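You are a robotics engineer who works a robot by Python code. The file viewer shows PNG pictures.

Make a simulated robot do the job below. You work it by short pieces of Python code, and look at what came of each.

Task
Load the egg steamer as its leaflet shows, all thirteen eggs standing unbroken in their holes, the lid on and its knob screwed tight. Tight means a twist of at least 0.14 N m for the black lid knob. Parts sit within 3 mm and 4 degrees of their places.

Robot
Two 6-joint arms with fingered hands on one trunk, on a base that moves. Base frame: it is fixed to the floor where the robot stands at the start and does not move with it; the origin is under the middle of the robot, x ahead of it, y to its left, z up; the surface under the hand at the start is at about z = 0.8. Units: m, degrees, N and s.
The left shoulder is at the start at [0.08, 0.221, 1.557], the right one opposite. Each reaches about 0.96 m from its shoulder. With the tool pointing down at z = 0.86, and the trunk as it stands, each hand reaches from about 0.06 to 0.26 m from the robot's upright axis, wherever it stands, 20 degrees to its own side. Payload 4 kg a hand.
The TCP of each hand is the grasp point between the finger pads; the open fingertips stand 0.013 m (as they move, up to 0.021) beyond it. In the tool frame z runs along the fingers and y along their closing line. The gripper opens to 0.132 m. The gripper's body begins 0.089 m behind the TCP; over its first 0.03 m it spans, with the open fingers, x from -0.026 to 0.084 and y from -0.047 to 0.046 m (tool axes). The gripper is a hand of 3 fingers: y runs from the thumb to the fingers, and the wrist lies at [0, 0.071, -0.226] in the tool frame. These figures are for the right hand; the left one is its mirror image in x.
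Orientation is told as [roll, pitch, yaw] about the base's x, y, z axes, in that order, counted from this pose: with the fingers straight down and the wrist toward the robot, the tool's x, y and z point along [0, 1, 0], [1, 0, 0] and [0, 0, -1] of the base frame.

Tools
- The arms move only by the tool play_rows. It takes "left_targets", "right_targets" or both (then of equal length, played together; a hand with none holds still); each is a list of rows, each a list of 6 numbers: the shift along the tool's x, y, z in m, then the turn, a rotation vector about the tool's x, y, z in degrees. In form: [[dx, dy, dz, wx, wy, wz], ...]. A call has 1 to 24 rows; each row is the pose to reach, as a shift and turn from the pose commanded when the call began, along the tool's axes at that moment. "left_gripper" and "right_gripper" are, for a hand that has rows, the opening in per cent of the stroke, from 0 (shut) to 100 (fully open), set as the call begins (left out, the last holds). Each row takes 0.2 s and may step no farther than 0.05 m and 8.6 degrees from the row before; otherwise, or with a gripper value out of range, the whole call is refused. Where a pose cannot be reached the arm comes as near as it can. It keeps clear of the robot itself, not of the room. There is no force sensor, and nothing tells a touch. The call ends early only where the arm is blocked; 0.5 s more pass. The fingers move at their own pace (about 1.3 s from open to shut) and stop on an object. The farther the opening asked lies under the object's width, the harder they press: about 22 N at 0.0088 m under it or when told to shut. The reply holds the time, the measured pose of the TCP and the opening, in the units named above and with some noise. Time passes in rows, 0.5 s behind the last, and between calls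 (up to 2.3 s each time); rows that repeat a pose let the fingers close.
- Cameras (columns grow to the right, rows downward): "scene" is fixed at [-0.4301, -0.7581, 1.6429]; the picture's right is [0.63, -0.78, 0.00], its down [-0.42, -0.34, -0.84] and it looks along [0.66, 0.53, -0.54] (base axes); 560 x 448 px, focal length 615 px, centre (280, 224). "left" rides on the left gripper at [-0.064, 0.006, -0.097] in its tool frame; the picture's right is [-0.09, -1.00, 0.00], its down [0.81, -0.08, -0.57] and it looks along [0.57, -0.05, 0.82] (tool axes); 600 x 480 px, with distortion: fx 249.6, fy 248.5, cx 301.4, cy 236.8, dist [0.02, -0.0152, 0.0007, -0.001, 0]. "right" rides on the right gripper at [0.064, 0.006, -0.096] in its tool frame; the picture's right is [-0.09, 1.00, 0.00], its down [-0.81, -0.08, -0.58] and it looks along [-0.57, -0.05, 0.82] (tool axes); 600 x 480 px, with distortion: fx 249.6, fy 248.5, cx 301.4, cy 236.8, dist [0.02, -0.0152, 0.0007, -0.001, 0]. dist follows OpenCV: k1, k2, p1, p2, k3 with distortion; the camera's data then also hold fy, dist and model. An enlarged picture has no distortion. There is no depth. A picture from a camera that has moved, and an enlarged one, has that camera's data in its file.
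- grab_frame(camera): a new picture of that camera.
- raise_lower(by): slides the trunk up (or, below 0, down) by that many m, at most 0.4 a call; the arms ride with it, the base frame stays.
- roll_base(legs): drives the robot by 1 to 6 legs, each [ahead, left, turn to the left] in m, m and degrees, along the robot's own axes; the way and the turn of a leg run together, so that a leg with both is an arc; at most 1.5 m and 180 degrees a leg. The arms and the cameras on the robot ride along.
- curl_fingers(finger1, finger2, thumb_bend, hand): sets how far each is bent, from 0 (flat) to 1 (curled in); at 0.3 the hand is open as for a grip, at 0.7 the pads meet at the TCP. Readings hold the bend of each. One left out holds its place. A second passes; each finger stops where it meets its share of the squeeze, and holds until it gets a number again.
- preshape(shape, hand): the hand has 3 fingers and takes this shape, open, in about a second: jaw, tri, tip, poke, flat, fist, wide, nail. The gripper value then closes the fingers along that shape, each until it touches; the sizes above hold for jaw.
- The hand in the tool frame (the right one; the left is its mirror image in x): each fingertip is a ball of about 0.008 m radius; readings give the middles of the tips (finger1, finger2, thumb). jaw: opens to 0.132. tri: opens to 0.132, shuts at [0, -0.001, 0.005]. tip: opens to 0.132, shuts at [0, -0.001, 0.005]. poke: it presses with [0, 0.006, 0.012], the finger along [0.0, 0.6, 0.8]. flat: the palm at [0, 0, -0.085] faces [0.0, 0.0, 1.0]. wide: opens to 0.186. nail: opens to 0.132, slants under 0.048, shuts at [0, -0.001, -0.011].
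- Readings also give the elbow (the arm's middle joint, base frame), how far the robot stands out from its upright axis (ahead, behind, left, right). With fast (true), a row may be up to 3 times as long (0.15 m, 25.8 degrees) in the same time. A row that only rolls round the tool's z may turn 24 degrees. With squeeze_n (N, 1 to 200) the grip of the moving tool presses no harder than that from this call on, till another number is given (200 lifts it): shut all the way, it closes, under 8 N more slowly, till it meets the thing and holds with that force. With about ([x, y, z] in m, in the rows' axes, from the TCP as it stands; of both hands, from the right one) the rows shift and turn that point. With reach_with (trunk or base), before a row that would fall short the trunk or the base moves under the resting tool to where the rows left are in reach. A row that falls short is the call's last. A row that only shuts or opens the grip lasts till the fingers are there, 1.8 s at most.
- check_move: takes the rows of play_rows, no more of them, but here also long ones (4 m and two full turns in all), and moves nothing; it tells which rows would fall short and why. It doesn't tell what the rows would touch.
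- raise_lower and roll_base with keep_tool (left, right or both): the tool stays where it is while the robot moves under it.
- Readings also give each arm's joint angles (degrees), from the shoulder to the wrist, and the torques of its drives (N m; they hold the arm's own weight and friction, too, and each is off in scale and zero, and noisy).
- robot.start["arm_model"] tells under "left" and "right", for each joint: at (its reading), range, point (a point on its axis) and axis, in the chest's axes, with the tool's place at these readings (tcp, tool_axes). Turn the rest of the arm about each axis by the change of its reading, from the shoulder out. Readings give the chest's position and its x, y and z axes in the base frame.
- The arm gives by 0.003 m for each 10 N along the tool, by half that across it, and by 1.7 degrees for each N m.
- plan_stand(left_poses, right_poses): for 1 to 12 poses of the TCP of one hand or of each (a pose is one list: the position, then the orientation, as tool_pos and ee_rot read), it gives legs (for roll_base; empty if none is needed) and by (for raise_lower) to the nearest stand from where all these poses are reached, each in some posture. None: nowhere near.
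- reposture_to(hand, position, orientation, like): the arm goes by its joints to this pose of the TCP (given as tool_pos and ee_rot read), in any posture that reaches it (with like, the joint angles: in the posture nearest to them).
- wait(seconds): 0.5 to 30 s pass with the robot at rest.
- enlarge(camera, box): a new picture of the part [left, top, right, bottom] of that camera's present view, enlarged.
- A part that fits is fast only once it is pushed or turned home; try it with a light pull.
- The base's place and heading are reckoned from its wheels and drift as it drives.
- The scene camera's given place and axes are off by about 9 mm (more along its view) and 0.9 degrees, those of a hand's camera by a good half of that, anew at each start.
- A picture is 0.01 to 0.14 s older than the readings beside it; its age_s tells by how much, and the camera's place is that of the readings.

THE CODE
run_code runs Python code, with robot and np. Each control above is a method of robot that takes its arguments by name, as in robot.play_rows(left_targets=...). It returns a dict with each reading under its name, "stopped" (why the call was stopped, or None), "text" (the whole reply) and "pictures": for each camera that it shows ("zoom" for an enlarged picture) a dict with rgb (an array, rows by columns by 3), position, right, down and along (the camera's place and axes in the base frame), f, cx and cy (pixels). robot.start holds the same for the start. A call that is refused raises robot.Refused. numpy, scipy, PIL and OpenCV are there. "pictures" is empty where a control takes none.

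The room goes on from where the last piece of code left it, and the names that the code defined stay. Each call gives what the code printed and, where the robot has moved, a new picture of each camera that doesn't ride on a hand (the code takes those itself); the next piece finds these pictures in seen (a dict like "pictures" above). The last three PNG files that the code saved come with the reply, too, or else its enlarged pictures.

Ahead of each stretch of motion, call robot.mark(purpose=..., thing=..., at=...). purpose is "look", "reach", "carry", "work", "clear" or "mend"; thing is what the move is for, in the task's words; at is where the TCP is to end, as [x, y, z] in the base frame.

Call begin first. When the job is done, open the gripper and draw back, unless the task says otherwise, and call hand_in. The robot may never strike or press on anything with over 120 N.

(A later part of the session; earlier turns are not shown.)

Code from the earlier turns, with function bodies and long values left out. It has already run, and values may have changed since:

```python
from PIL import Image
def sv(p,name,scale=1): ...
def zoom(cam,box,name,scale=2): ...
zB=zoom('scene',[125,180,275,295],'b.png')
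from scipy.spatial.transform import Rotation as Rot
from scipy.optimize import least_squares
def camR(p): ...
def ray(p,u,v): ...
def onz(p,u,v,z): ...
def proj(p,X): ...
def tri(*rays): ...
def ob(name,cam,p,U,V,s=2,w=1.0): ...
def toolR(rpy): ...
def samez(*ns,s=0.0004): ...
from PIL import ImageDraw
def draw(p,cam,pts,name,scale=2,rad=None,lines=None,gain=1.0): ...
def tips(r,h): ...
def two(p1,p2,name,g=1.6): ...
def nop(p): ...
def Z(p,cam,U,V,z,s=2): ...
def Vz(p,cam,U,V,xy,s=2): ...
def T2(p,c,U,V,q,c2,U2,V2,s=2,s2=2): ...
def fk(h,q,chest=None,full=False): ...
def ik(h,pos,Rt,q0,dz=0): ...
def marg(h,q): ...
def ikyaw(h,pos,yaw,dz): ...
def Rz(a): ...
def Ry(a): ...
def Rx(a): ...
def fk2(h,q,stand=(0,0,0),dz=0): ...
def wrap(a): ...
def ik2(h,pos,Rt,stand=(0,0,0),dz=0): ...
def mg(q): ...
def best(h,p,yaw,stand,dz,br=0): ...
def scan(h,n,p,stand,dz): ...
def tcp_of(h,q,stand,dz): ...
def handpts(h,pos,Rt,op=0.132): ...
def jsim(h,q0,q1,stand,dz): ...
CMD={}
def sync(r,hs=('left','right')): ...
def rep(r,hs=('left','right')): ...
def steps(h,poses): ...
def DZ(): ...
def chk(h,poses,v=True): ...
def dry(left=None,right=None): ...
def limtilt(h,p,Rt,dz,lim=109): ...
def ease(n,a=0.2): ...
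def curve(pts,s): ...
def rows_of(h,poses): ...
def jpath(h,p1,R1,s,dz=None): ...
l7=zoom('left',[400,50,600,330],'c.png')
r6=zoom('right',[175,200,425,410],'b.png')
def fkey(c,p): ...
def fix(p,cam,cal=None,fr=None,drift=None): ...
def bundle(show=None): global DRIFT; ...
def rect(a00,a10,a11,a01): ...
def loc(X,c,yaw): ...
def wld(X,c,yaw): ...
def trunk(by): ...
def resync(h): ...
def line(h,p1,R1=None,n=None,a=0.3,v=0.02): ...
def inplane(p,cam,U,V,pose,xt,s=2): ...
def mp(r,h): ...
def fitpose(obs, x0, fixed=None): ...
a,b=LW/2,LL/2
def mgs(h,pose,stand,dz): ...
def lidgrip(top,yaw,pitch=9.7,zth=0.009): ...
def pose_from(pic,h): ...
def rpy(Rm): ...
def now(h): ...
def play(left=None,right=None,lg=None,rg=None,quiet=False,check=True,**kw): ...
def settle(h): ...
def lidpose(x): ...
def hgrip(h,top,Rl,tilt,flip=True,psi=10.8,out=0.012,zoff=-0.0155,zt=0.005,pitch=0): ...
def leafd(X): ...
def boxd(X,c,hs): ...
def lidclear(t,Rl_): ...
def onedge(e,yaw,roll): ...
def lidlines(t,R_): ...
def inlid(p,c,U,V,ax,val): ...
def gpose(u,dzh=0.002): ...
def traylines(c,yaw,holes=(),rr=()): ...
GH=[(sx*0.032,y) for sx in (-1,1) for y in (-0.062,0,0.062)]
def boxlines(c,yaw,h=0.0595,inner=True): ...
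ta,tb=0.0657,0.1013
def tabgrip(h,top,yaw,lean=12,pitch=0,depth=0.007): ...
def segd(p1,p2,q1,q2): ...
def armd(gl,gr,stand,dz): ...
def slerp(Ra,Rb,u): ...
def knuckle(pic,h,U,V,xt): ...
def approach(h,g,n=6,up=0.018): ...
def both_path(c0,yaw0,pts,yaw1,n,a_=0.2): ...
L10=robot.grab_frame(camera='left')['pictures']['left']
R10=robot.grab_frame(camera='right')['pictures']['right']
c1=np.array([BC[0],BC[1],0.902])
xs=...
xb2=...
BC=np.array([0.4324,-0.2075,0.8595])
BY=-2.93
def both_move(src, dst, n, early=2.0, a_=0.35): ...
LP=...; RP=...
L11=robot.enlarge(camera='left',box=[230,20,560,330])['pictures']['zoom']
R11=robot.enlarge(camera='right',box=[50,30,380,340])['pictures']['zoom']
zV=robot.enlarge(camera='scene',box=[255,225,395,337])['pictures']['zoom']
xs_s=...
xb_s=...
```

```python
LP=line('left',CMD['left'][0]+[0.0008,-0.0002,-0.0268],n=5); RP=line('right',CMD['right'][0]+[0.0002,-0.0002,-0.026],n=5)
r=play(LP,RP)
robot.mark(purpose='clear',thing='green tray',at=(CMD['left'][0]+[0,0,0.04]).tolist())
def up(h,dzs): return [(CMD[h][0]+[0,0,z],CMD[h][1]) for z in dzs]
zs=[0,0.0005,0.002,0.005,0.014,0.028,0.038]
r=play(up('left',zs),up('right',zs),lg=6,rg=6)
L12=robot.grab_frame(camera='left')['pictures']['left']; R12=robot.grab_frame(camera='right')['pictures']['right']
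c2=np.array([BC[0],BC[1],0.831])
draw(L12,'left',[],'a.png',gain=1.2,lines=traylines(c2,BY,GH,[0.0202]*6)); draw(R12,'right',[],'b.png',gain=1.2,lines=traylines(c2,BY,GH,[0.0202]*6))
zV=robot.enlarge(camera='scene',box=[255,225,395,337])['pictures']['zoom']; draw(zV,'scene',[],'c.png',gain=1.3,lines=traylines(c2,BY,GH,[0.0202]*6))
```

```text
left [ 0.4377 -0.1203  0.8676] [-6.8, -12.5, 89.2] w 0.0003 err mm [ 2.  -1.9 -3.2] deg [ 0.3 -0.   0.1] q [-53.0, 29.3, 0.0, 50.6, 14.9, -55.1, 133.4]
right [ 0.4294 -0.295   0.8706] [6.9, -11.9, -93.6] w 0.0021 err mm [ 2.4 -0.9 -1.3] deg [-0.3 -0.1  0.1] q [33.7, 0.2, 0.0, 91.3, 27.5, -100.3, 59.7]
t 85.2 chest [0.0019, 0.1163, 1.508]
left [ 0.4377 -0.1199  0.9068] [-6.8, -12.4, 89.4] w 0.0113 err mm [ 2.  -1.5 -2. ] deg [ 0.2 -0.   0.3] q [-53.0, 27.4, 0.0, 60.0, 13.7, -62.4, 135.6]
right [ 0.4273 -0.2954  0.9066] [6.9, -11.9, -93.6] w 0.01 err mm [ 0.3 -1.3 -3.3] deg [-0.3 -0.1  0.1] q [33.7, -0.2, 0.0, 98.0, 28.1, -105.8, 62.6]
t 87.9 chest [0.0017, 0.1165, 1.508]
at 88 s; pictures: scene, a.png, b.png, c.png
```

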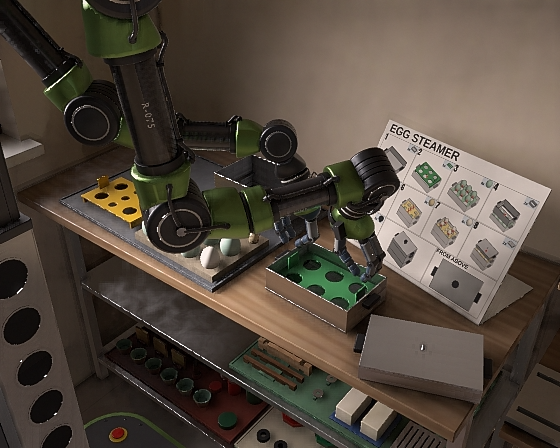

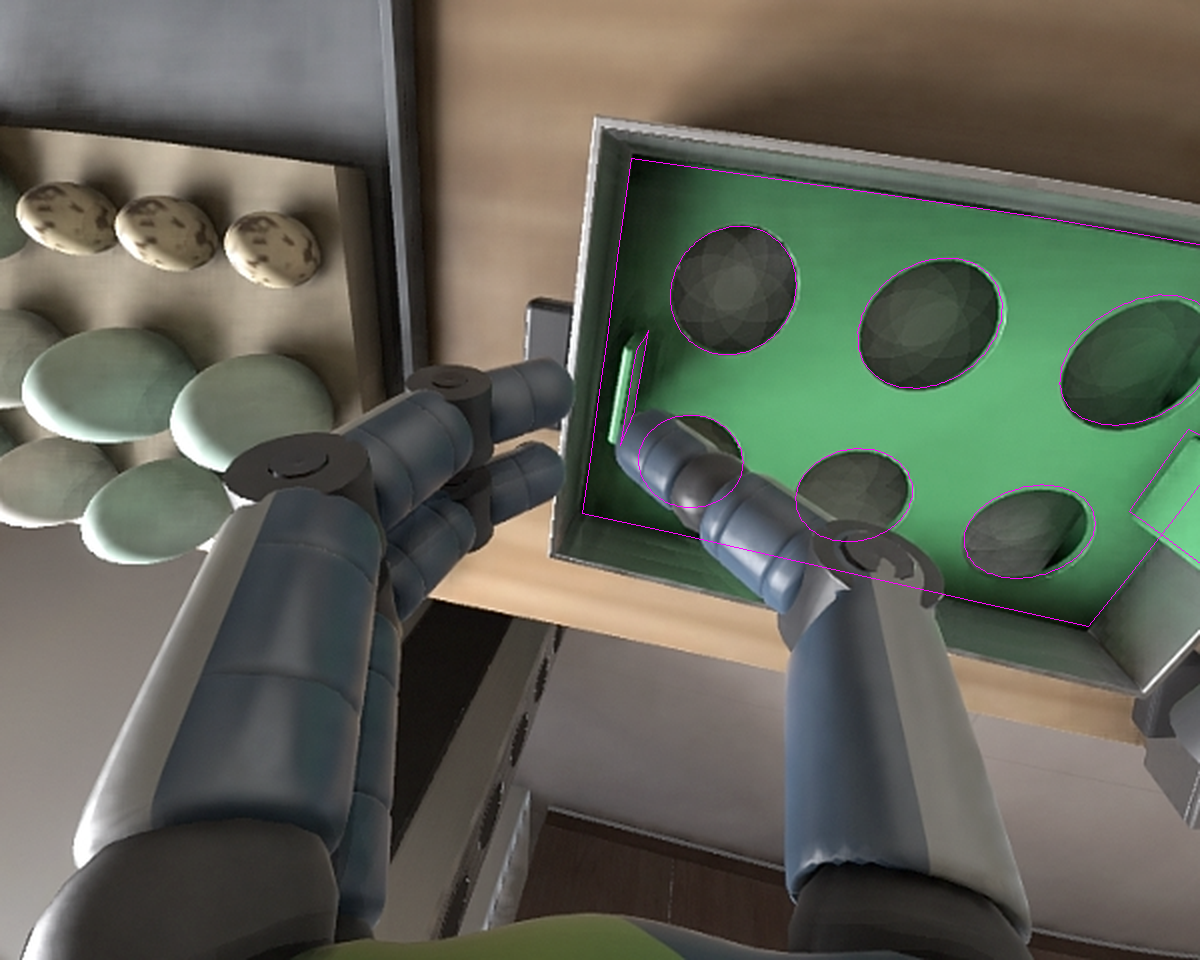

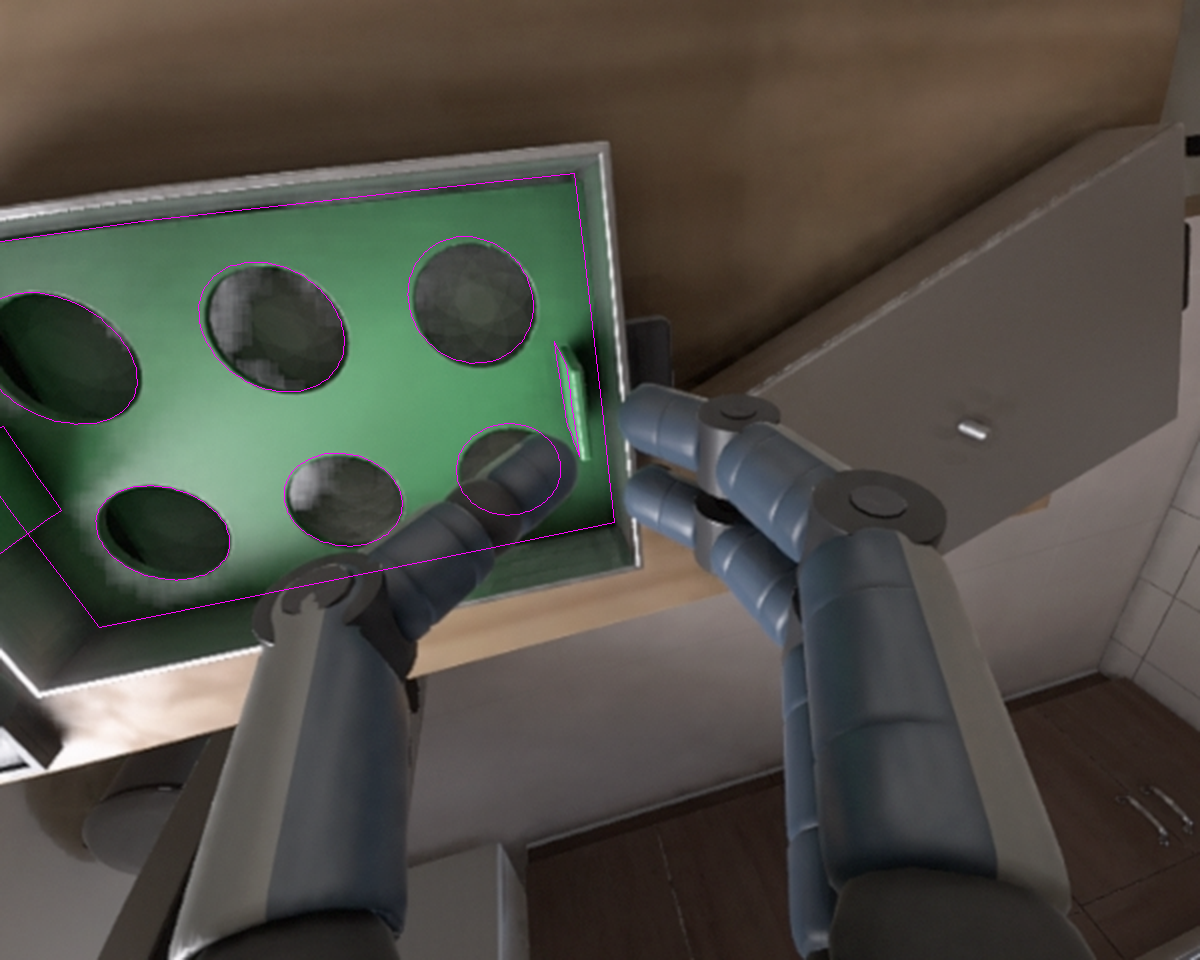

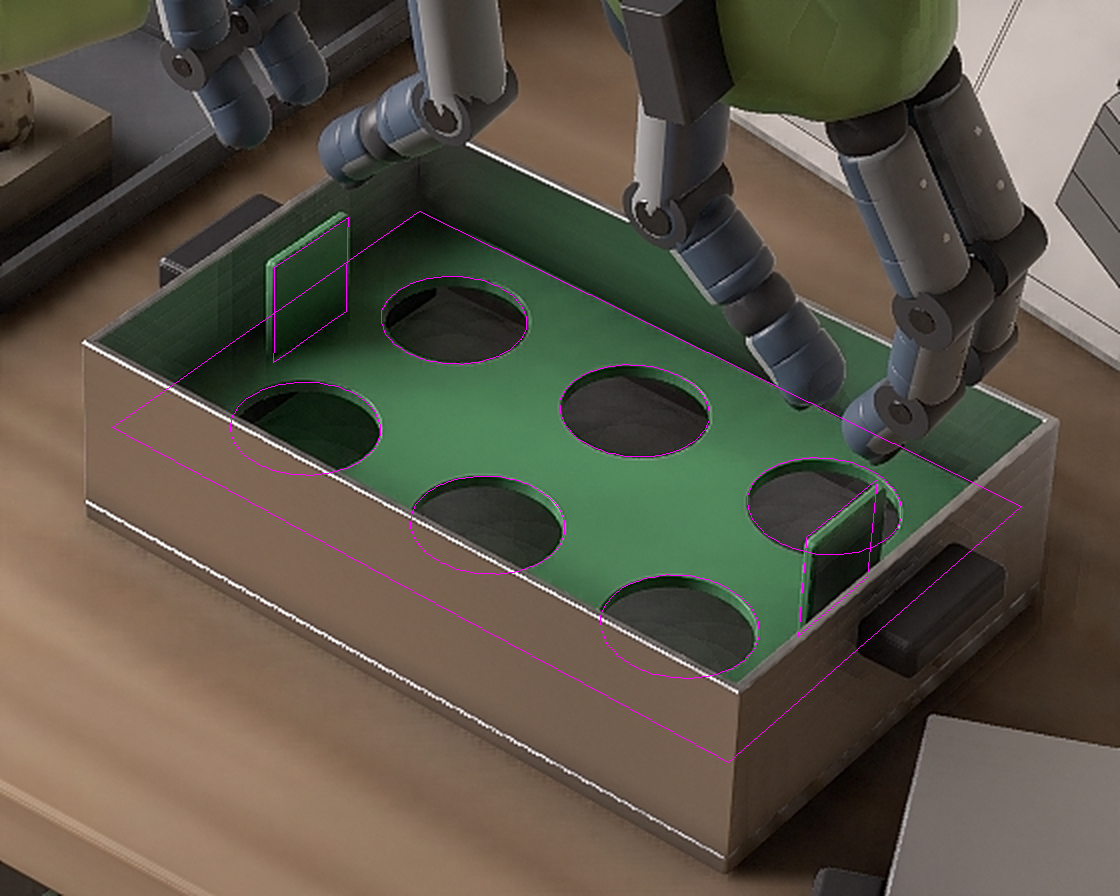

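```python
import inspect
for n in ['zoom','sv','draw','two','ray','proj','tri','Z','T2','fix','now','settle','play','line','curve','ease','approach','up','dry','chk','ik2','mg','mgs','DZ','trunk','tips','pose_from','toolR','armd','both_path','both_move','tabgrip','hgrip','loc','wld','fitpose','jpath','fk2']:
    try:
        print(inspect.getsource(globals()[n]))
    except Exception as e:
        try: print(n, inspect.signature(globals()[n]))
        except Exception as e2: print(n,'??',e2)
```

```text
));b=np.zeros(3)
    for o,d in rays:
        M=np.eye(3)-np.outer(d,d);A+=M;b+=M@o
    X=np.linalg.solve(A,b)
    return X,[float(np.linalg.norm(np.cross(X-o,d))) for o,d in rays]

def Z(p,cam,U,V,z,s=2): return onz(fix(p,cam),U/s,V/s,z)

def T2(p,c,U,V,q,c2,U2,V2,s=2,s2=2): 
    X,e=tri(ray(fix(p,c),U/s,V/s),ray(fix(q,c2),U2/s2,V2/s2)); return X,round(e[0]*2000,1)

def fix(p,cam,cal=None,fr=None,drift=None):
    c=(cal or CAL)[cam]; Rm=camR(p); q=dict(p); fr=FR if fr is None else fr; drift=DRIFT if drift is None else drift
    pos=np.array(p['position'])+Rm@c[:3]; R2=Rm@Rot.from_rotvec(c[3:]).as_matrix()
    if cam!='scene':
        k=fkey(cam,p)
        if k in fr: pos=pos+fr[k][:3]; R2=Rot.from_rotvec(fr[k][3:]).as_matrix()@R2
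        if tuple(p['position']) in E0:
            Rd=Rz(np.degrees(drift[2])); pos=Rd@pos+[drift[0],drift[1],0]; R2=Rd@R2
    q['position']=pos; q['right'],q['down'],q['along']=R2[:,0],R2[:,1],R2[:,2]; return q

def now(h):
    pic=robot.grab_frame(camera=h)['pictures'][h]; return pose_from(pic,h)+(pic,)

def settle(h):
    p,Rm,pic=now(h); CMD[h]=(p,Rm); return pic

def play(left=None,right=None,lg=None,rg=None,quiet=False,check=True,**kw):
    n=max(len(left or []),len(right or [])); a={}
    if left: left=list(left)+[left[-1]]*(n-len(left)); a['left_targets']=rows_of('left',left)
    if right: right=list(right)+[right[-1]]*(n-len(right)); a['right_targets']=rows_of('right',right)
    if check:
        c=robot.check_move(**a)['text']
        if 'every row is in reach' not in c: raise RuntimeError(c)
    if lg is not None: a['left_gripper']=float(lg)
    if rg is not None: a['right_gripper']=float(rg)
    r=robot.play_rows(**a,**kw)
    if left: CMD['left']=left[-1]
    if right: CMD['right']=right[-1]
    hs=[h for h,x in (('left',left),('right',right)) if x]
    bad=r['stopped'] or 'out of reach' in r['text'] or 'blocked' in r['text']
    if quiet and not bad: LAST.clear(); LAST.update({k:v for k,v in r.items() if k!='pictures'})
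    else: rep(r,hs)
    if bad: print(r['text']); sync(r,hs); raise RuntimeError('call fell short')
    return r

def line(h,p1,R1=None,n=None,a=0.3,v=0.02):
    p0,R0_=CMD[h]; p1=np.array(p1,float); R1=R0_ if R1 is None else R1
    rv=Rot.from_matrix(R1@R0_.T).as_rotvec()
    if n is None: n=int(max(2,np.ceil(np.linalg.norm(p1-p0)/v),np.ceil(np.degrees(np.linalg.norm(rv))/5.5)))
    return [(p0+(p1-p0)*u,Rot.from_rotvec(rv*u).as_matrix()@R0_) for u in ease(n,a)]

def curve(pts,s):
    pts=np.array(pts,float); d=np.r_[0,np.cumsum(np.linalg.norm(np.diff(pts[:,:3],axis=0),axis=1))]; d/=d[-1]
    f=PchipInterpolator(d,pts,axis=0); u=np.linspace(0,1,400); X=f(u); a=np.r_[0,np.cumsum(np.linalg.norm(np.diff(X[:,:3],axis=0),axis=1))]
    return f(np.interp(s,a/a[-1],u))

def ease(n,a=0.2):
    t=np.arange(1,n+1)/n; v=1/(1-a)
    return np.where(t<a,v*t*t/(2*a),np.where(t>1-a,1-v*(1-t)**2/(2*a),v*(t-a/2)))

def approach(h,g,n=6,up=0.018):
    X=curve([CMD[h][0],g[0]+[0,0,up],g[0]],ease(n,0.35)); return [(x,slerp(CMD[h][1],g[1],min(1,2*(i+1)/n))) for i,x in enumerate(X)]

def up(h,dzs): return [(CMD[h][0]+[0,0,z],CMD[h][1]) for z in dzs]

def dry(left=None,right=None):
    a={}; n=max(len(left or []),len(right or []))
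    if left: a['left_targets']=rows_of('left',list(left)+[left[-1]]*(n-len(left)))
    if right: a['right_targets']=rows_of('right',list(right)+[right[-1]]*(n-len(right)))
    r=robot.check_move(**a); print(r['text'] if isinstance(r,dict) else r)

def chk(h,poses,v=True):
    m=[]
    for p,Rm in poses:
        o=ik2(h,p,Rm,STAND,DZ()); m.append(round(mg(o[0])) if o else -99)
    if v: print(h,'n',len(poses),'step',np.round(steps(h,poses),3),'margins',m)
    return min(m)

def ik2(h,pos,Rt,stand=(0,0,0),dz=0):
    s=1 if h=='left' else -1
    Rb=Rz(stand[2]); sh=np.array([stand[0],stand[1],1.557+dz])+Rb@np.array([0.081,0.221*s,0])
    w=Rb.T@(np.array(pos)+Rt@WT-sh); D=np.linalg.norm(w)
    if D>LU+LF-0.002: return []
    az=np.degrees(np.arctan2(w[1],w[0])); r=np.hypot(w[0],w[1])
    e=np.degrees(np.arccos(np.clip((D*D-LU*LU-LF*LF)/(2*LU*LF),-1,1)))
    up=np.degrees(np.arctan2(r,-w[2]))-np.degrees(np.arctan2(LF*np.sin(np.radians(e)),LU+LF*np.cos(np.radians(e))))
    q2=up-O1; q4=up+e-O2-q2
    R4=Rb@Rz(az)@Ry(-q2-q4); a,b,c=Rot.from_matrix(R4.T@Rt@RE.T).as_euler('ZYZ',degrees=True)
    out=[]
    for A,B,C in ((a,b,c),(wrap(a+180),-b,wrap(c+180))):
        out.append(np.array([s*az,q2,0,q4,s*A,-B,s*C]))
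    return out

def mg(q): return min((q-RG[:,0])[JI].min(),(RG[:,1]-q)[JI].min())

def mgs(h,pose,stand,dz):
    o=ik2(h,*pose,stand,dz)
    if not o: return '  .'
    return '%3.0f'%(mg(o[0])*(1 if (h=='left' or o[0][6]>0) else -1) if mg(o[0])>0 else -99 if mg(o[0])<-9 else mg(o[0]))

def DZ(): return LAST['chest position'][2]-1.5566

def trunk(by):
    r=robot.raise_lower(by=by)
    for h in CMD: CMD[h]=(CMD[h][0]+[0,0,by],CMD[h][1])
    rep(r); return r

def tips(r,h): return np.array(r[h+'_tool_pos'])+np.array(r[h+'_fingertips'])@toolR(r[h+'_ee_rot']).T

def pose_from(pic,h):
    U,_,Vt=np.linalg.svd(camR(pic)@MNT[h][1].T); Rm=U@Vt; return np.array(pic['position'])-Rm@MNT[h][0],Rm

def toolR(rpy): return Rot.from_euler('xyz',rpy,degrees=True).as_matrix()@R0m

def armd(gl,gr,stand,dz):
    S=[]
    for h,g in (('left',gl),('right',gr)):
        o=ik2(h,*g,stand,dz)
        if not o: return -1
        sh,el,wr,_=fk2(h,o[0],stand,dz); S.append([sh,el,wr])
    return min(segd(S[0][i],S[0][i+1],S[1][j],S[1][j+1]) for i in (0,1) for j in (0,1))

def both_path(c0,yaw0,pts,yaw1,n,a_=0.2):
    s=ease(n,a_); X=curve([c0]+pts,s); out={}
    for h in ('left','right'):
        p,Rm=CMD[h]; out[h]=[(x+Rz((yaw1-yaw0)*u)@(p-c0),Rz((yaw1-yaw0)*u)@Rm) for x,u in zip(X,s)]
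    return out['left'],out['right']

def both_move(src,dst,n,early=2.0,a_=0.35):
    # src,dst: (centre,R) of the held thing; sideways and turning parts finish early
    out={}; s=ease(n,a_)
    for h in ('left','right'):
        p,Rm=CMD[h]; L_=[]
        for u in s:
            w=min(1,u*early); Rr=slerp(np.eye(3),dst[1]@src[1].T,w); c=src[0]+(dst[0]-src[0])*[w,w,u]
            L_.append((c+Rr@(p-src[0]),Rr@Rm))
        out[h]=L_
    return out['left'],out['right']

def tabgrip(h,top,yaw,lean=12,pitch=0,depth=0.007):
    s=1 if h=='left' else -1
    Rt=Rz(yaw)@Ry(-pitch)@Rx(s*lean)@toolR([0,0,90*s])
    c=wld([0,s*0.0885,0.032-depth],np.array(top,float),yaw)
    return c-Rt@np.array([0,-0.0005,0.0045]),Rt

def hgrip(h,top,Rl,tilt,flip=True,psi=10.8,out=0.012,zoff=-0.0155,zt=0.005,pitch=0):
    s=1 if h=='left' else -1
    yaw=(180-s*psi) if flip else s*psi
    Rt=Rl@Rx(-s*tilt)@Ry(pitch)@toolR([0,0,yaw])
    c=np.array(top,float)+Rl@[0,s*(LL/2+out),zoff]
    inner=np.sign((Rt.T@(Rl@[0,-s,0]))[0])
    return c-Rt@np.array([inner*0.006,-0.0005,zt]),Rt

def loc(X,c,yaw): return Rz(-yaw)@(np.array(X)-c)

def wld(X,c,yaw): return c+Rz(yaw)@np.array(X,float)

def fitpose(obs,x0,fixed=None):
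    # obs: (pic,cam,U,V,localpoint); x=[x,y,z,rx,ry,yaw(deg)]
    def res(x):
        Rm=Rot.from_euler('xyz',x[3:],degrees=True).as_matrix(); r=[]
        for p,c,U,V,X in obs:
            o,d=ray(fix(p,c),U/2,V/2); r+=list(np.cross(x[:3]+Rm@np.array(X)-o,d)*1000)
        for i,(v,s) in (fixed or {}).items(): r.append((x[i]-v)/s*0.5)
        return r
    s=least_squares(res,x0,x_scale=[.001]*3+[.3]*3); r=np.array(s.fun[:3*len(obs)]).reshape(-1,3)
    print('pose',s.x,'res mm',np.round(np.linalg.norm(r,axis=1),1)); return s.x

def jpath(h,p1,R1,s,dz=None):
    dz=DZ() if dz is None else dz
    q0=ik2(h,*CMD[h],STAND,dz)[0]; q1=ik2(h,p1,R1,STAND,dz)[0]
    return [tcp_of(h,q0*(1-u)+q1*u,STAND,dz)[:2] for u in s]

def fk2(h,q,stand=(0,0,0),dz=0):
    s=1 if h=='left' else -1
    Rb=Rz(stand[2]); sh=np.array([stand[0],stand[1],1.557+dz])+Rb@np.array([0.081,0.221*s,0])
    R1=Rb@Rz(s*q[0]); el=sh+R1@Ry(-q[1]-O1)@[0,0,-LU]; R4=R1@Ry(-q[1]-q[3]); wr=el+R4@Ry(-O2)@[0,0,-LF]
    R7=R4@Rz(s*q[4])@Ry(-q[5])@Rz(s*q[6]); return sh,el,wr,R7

at 88 s; pictures: none, as the robot has not moved
```

```python
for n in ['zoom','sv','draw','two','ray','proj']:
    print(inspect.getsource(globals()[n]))
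zE=zoom('scene',[120,170,280,298],'zE')
lE=robot.grab_frame(camera='left')['pictures']['left']; sv(lE,'lE')
sE=robot.grab_frame(camera='scene')['pictures']['scene']; sv(sE,'sE')
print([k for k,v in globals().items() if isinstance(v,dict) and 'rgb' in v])
```

```text
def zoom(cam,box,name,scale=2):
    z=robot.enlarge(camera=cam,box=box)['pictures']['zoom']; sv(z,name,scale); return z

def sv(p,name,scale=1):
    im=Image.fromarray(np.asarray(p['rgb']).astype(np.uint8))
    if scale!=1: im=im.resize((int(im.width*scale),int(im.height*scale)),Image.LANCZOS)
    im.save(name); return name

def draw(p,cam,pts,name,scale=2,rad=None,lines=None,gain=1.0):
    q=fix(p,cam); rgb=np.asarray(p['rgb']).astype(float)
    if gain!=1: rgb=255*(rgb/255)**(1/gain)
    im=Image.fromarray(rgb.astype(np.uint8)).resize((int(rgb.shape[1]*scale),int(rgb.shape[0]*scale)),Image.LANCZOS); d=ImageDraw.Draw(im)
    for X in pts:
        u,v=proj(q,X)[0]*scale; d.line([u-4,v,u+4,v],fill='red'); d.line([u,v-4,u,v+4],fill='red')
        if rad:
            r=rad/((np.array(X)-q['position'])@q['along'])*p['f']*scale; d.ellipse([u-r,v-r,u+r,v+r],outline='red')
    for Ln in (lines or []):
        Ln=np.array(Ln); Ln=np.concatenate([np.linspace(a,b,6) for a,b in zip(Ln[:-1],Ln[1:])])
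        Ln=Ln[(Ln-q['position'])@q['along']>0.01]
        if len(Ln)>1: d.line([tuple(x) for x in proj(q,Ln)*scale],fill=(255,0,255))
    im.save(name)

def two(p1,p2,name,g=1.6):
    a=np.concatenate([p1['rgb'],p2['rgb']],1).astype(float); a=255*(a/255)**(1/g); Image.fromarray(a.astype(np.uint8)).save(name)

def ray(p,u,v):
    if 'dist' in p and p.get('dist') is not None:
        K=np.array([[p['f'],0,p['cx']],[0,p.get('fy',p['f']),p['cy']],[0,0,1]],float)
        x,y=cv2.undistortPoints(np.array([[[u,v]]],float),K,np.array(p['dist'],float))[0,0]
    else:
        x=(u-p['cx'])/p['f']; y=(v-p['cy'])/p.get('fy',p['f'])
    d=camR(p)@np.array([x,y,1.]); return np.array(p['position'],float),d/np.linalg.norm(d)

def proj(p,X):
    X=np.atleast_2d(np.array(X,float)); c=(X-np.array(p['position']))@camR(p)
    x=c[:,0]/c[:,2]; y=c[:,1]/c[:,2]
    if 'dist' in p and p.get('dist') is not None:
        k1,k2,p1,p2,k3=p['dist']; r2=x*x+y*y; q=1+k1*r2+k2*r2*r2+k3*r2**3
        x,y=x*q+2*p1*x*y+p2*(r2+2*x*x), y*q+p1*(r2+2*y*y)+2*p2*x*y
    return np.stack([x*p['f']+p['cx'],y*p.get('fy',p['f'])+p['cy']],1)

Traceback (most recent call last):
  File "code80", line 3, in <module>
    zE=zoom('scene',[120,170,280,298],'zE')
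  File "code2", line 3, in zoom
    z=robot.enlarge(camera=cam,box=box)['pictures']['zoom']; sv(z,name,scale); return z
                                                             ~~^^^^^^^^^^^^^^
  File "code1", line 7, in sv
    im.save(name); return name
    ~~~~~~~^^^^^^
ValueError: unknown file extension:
at 88 s; pictures: 230_zoom.png
```

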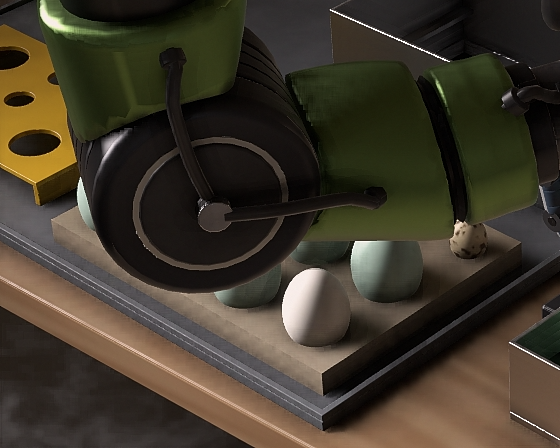

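```python
lE=robot.grab_frame(camera='left')['pictures']['left']; 
sE=robot.grab_frame(camera='scene')['pictures']['scene']; 
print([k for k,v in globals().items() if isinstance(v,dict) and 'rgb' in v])
draw(lE,'left',[],'lE.png',gain=1.5); draw(sE,'scene',[],'sE.png',gain=1.3); draw(zB,'scene',[],'zB.png',gain=1.3)
```

```text
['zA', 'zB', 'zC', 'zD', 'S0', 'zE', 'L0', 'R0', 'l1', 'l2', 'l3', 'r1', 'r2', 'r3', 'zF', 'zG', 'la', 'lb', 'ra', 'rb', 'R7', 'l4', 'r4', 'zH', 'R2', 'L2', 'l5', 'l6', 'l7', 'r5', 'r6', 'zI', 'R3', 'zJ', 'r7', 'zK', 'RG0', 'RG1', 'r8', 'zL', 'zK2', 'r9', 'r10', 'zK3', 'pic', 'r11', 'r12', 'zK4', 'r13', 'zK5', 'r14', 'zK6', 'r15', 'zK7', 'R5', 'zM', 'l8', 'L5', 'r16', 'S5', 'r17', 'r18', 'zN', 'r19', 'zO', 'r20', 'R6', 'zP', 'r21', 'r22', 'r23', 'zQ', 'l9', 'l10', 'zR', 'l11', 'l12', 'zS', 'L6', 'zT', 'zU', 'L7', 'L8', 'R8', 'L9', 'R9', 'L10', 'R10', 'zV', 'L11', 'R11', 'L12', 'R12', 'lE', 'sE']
at 88 s; pictures: lE.png, sE.png, zB.png
```

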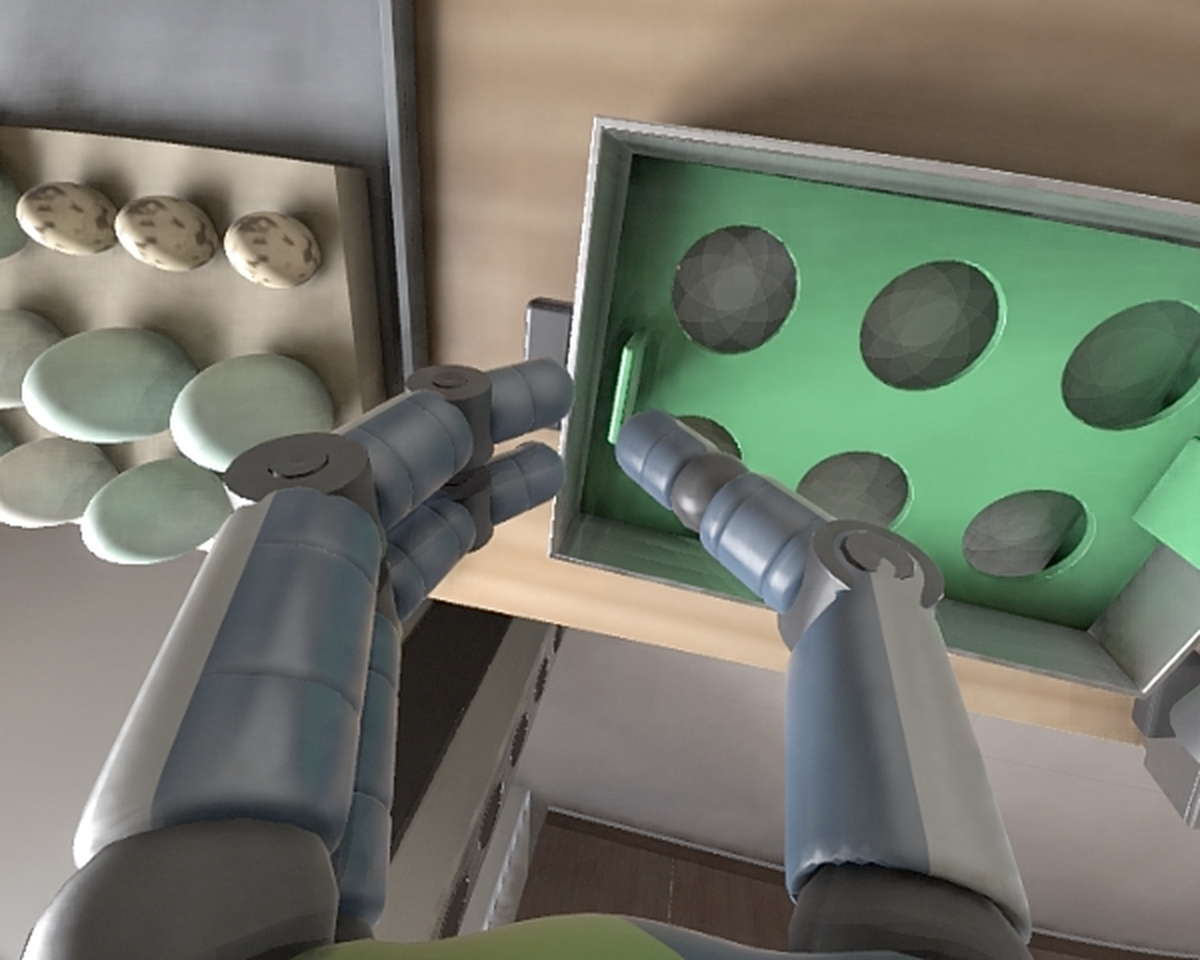

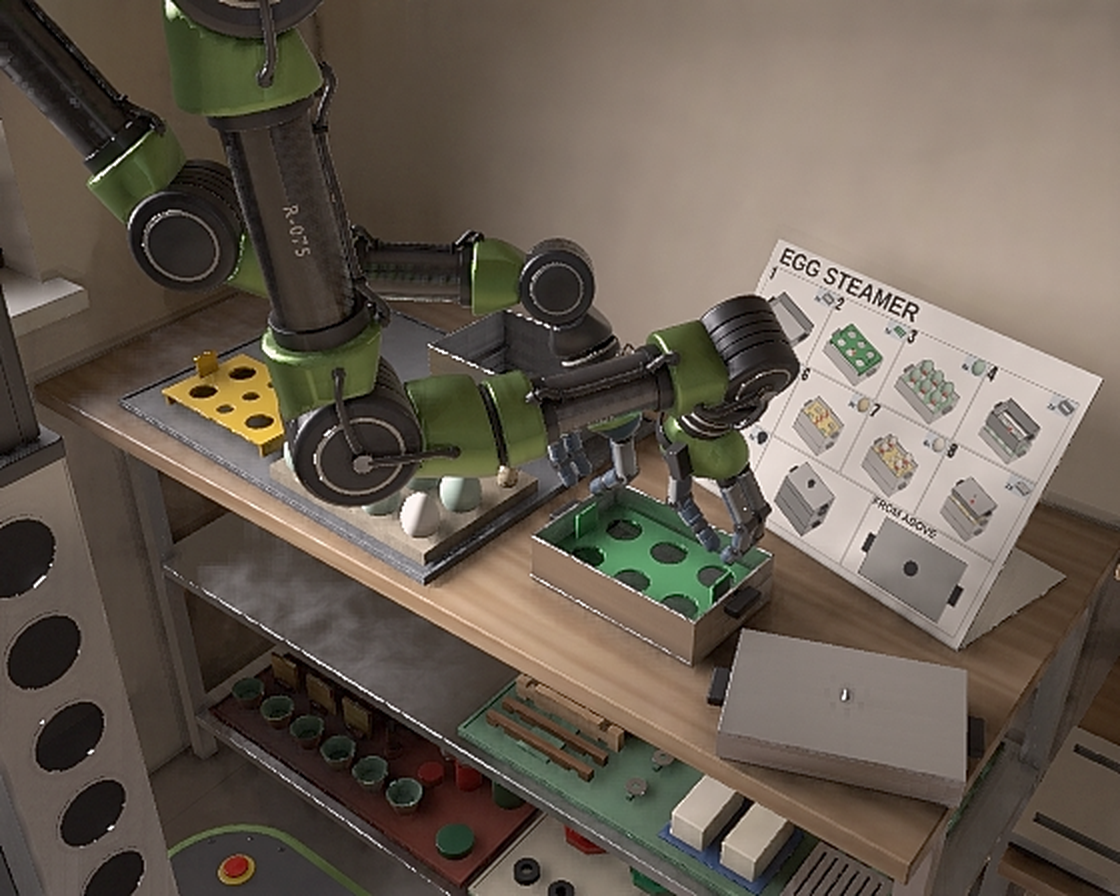

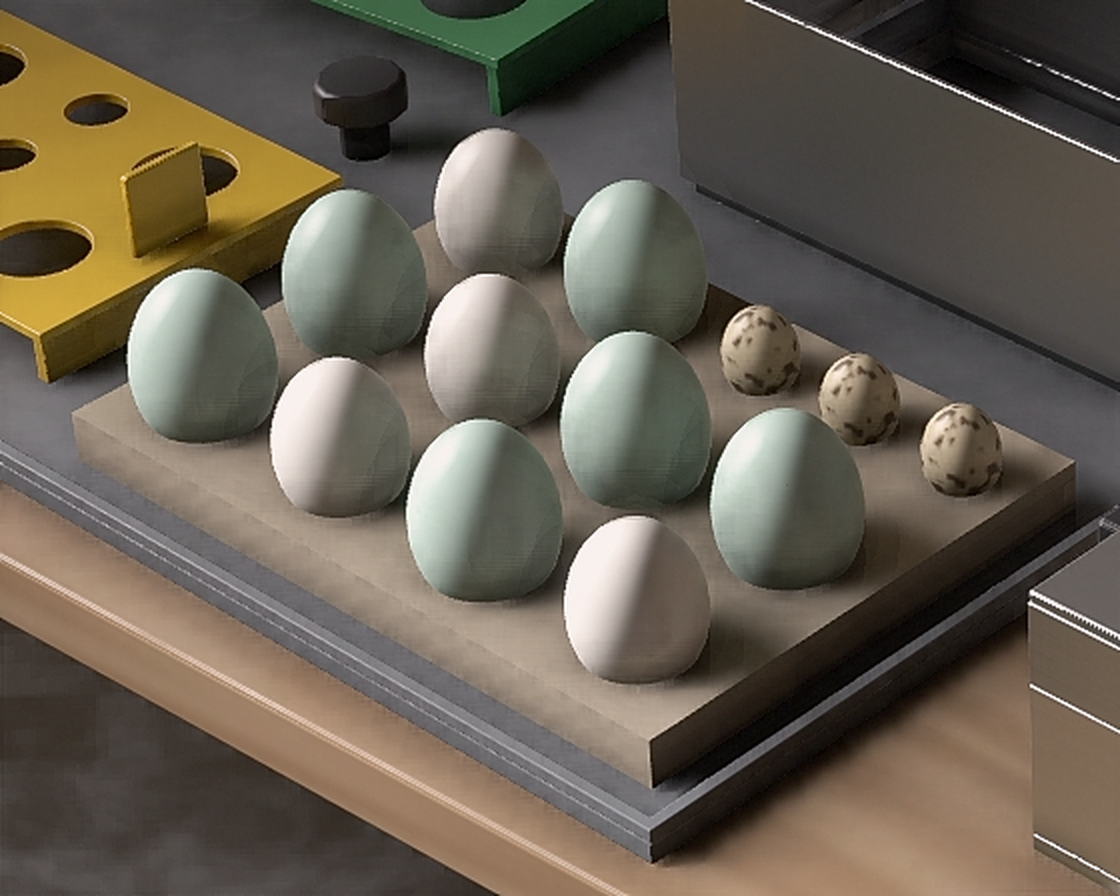

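```python
cC=np.array([0.405,0.13,0.845])
names=[k for k,v in globals().items() if isinstance(v,dict) and 'rgb' in v and k[0] in 'lrLR' and k!='pic']
ims=[]
for k in names:
    p=globals()[k]; cam='left' if k[0] in 'lL' else 'right'
    q=fix(p,cam); d=(cC-q['position'])@q['along']
    if d>0.02:
        u,v=proj(q,cC)[0]; h_,w_=np.asarray(p['rgb']).shape[:2]
        if -50<u<w_+50 and -50<v<h_+50:
            print(k,np.round(q['position'],3),round(u),round(v),round(p['f']))
            im=Image.fromarray((255*(np.asarray(p['rgb'])/255)**(1/1.5)).astype(np.uint8)).resize((400,320)); ImageDraw.Draw(im).text((5,5),k,fill='red'); ims.append(im)
W_=4; sheet=Image.new('RGB',(400*W_,320*((len(ims)+W_-1)//W_)))
for i,im in enumerate(ims): sheet.paste(im,(400*(i%W_),320*(i//W_)))
sheet.save('sheet.png')
```

```text
L0 [0.607 0.157 1.042] 606 55 250
l2 [0.607 0.157 1.042] 582 119 467
R7 [0.678 0.321 1.014] 588 353 323
r4 [0.592 0.094 1.04 ] 4 51 340
R2 [ 0.418 -0.272  1.159] 334 311 250
L2 [0.674 0.424 1.17 ] 437 274 250
l7 [0.674 0.424 1.17 ] 283 384 415
r6 [ 0.418 -0.272  1.159] 377 253 570
R3 [ 0.417 -0.274  1.04 ] 342 374 250
RG0 [ 0.418 -0.272  0.985] 349 417 250
RG1 [ 0.416 -0.274  1.012] 346 396 250
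r8 [ 0.416 -0.274  1.013] 391 390 498
r9 [ 0.392 -0.273  1.024] 340 493 426
R5 [ 0.327 -0.528  0.94 ] 307 494 250
L5 [0.675 0.424 1.05 ] 476 335 250
r18 [ 0.415 -0.499  0.976] 496 448 498
R6 [ 0.416 -0.583  0.933] 385 330 250
r21 [ 0.416 -0.583  0.933] 475 244 466
r22 [ 0.443 -0.665  0.941] 399 364 466
r23 [ 0.458 -0.652  0.917] 11 488 466
l9 [0.674 0.426 0.978] 601 514 354
l10 [0.677 0.427 0.952] 580 435 311
l11 [0.677 0.428 0.96 ] 575 426 311
l12 [0.677 0.427 1.041] 521 343 311
L7 [0.662 0.464 1.02 ] 602 494 321
L10 [ 0.491 -0.14   1.033] 55 188 250
R10 [ 0.488 -0.285  1.034] 62 286 250
L12 [ 0.489 -0.137  1.01 ] 31 187 250
R12 [ 0.485 -0.283  1.011] 408 215 250
lE [ 0.489 -0.137  1.01 ] 31 187 250
at 88 s; pictures: none, as the robot has not moved
```

View sheet.png

```text
The path sheet.png is not an absolute path, it should start with `/`. Maybe you meant /sheet.png?
```

```python
sheet.save('sheet2.png'); draw(l7,'left',[],'l7.png',gain=1.4); draw(r6,'right',[],'r6.png',gain=1.4)
```

```text
at 88 s; pictures: l7.png, r6.png
```

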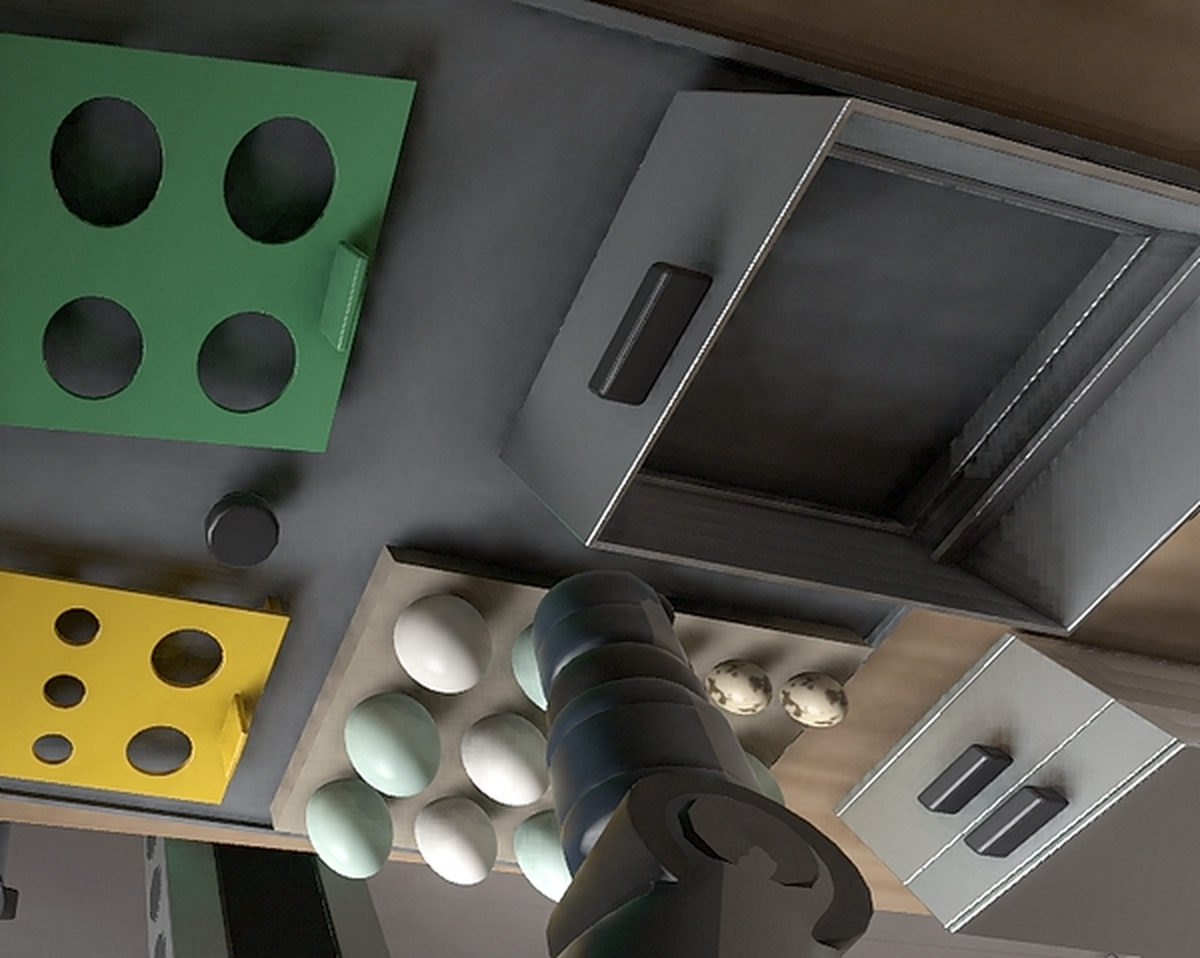

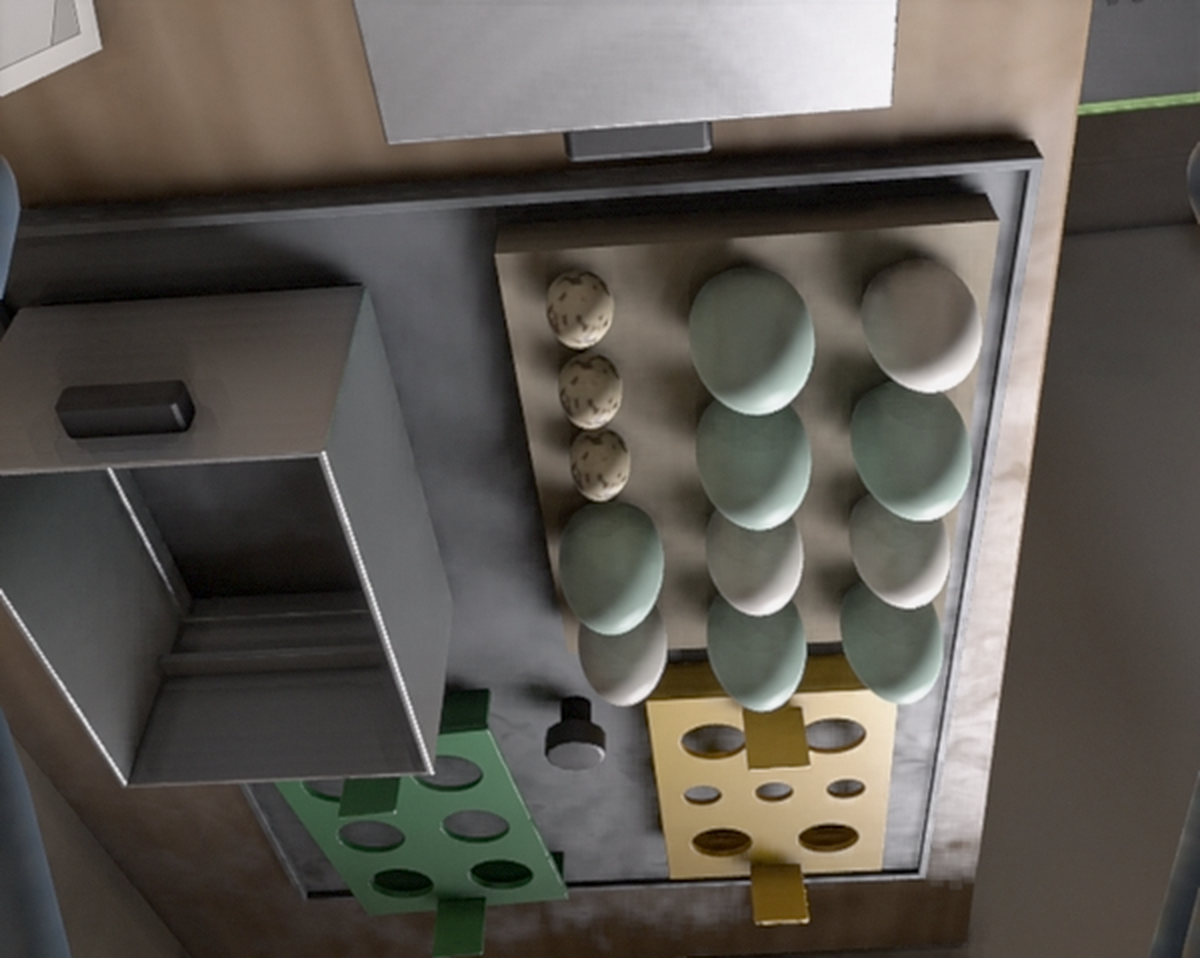

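```python
EN=['W0','G1','W2','G3','Gm0','Gm1','Wm','Gm3','Q0','Q1','Q2','Gf','Wf']
OBS={'zB':(zB,'scene',{'G3':(127,278,268,None),'W2':(271,411,357,None),'G1':(405,563,418,None),'W0':(564,711,516,None),'Gm3':(281,426,190,None),'Wm':(424,559,273,None),'Gm1':(560,712,331,None),'Gm0':(710,864,407,None),'Wf':(434,564,127,None),'Gf':(564,707,180,None),'Q2':(720,801,305,None),'Q1':(819,901,352,None),'Q0':(920,1003,402,None)}),
'r6':(r6,'right',{'Q0':(546,613,None,349),'Q1':(558,623,None,429),'Q2':(570,630,None,501),'Gf':(559,664,None,634),'Wf':(578,667,None,706),'Gm0':(689,814,None,414),'Gm1':(696,811,None,529),'Wm':(706,803,None,615),'Gm3':(707,805,None,711),'W0':(862,981,None,392),'G1':(850,971,None,520),'W2':(849,950,None,608),'G3':(840,943,None,703)}),
'lE':(lE,'left',{'Q0':(224,None,211,288),'Q1':(116,None,196,271),'Q2':(17,None,182,255),'Gm0':(172,None,353,None),'Gm1':(22,None,327,443),'G1':(82,None,None,563),'W2':(None,None,None,527)}),
'l7':(l7,'left',{'Wf':(393,492,594,693),'Gm3':(344,440,692,797),'G3':(305,392,778,878),'Wm':(461,None,713,806),'W2':(414,497,797,884),'Q0':(781,848,671,728),'Q1':(705,772,659,715),'Gf':(511,None,None,None),'G1':(514,None,None,None)})}
th_=np.radians(np.linspace(-90,90,61))[:,None]; ph_=np.radians(np.arange(0,360,4))[None,:]
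def eggpts(c,R_,Lt,Lb,Rm=None):
    z=np.where(th_>0,Lt,Lb)*np.sin(th_)+0*ph_; X=np.stack([R_*np.cos(th_)*np.cos(ph_),R_*np.cos(th_)*np.sin(ph_),z],-1).reshape(-1,3)
    if Rm is not None: X=X@Rm.T
    return X+np.array(c)
def extents(q,X):
    uv=proj(q,X)*2; return np.array([uv[:,0].min(),uv[:,0].max(),uv[:,1].min(),uv[:,1].max()])
FQ={k:fix(v[0],v[1]) for k,v in OBS.items()}
x0=[]
for n in EN:
    o=OBS['zB'][2][n]; X=Z(zB,'scene',(o[0]+o[1])/2,o[2]+(o[1]-o[0])*0.62,0.84); x0+=list(X[:2])+[0]
x0+= [0.0235,0.84,0.035, 0.022,0.84,0.033, 0.013,0.832,0.019]
def egg_of(x,i):
    t='GWQ'.index(EN[i][0]); R_,ze,Lt=x[39+3*t:42+3*t]; s=1+x[3*i+2]
    return np.r_[x[3*i:3*i+2],ze],R_*s,Lt*s,R_*1.15*s
def res(x):
    r=[]
    for k,(p,c,o) in OBS.items():
        for n,e in o.items():
            c_,R_,Lt,Lb=egg_of(x,EN.index(n)); ex=extents(FQ[k],eggpts(c_,R_,Lt,Lb)); sc=((c_-FQ[k]['position'])@FQ[k]['along'])/p['f']/2*1000
            r+=[(ex[j]-e[j])*sc for j in range(4) if e[j] is not None]
    r+=list(x[2:39:3]*20)
    return np.array(r)
s=least_squares(res,x0,x_scale=0.001,diff_step=1e-3)
print('rms',np.sqrt(np.mean(s.fun**2)),np.abs(s.fun).max()); print(s.x[39:].reshape(3,3))
EG={}
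for i,n in enumerate(EN):
    EG[n]=egg_of(s.x,i); print(n,np.round(EG[n][0],4),np.round(EG[n][1:],4),np.round(loc(EG[n][0],np.array([0.406,0.131,0.826]),-2.2),4))
```

```text
rms 0.347515198797875 1.1048388108304448
[[0.0235 0.8422 0.0338]
 [0.0214 0.8415 0.0293]
 [0.0129 0.836  0.0167]]
W0 [0.3372 0.0354 0.8415] [0.0213 0.0291 0.0245] [-0.0651 -0.0982  0.0155]
G1 [0.3401 0.1018 0.8422] [0.0234 0.0337 0.0269] [-0.0648 -0.0317  0.0162]
W2 [0.3423 0.1673 0.8415] [0.0214 0.0292 0.0246] [-0.065   0.0338  0.0155]
G3 [0.3449 0.2331 0.8422] [0.0234 0.0338 0.027 ] [-0.065   0.0997  0.0162]
Gm0 [0.4012 0.0333 0.8422] [0.0234 0.0337 0.0269] [-0.0011 -0.0978  0.0162]
Gm1 [0.4038 0.0993 0.8422] [0.0236 0.034  0.0271] [-0.0009 -0.0318  0.0162]
Wm [0.406  0.1646 0.8415] [0.0215 0.0293 0.0247] [-0.0012  0.0336  0.0155]
Gm3 [0.4087 0.2308 0.8422] [0.0234 0.0338 0.027 ] [-0.0011  0.0998  0.0162]
Q0 [0.4645 0.0175 0.836 ] [0.0129 0.0167 0.0149] [ 0.0629 -0.1112  0.01  ]
Q1 [0.4661 0.0614 0.836 ] [0.013  0.0168 0.0149] [ 0.0627 -0.0672  0.01  ]
Q2 [0.4681 0.1053 0.836 ] [0.0129 0.0167 0.0148] [ 0.063  -0.0232  0.01  ]
Gf [0.47   0.1621 0.8422] [0.0234 0.0338 0.027 ] [0.0628 0.0335 0.0162]
Wf [0.4728 0.228  0.8415] [0.0216 0.0295 0.0249] [0.063  0.0995 0.0155]
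at 88 s; pictures: none, as the robot has not moved
```

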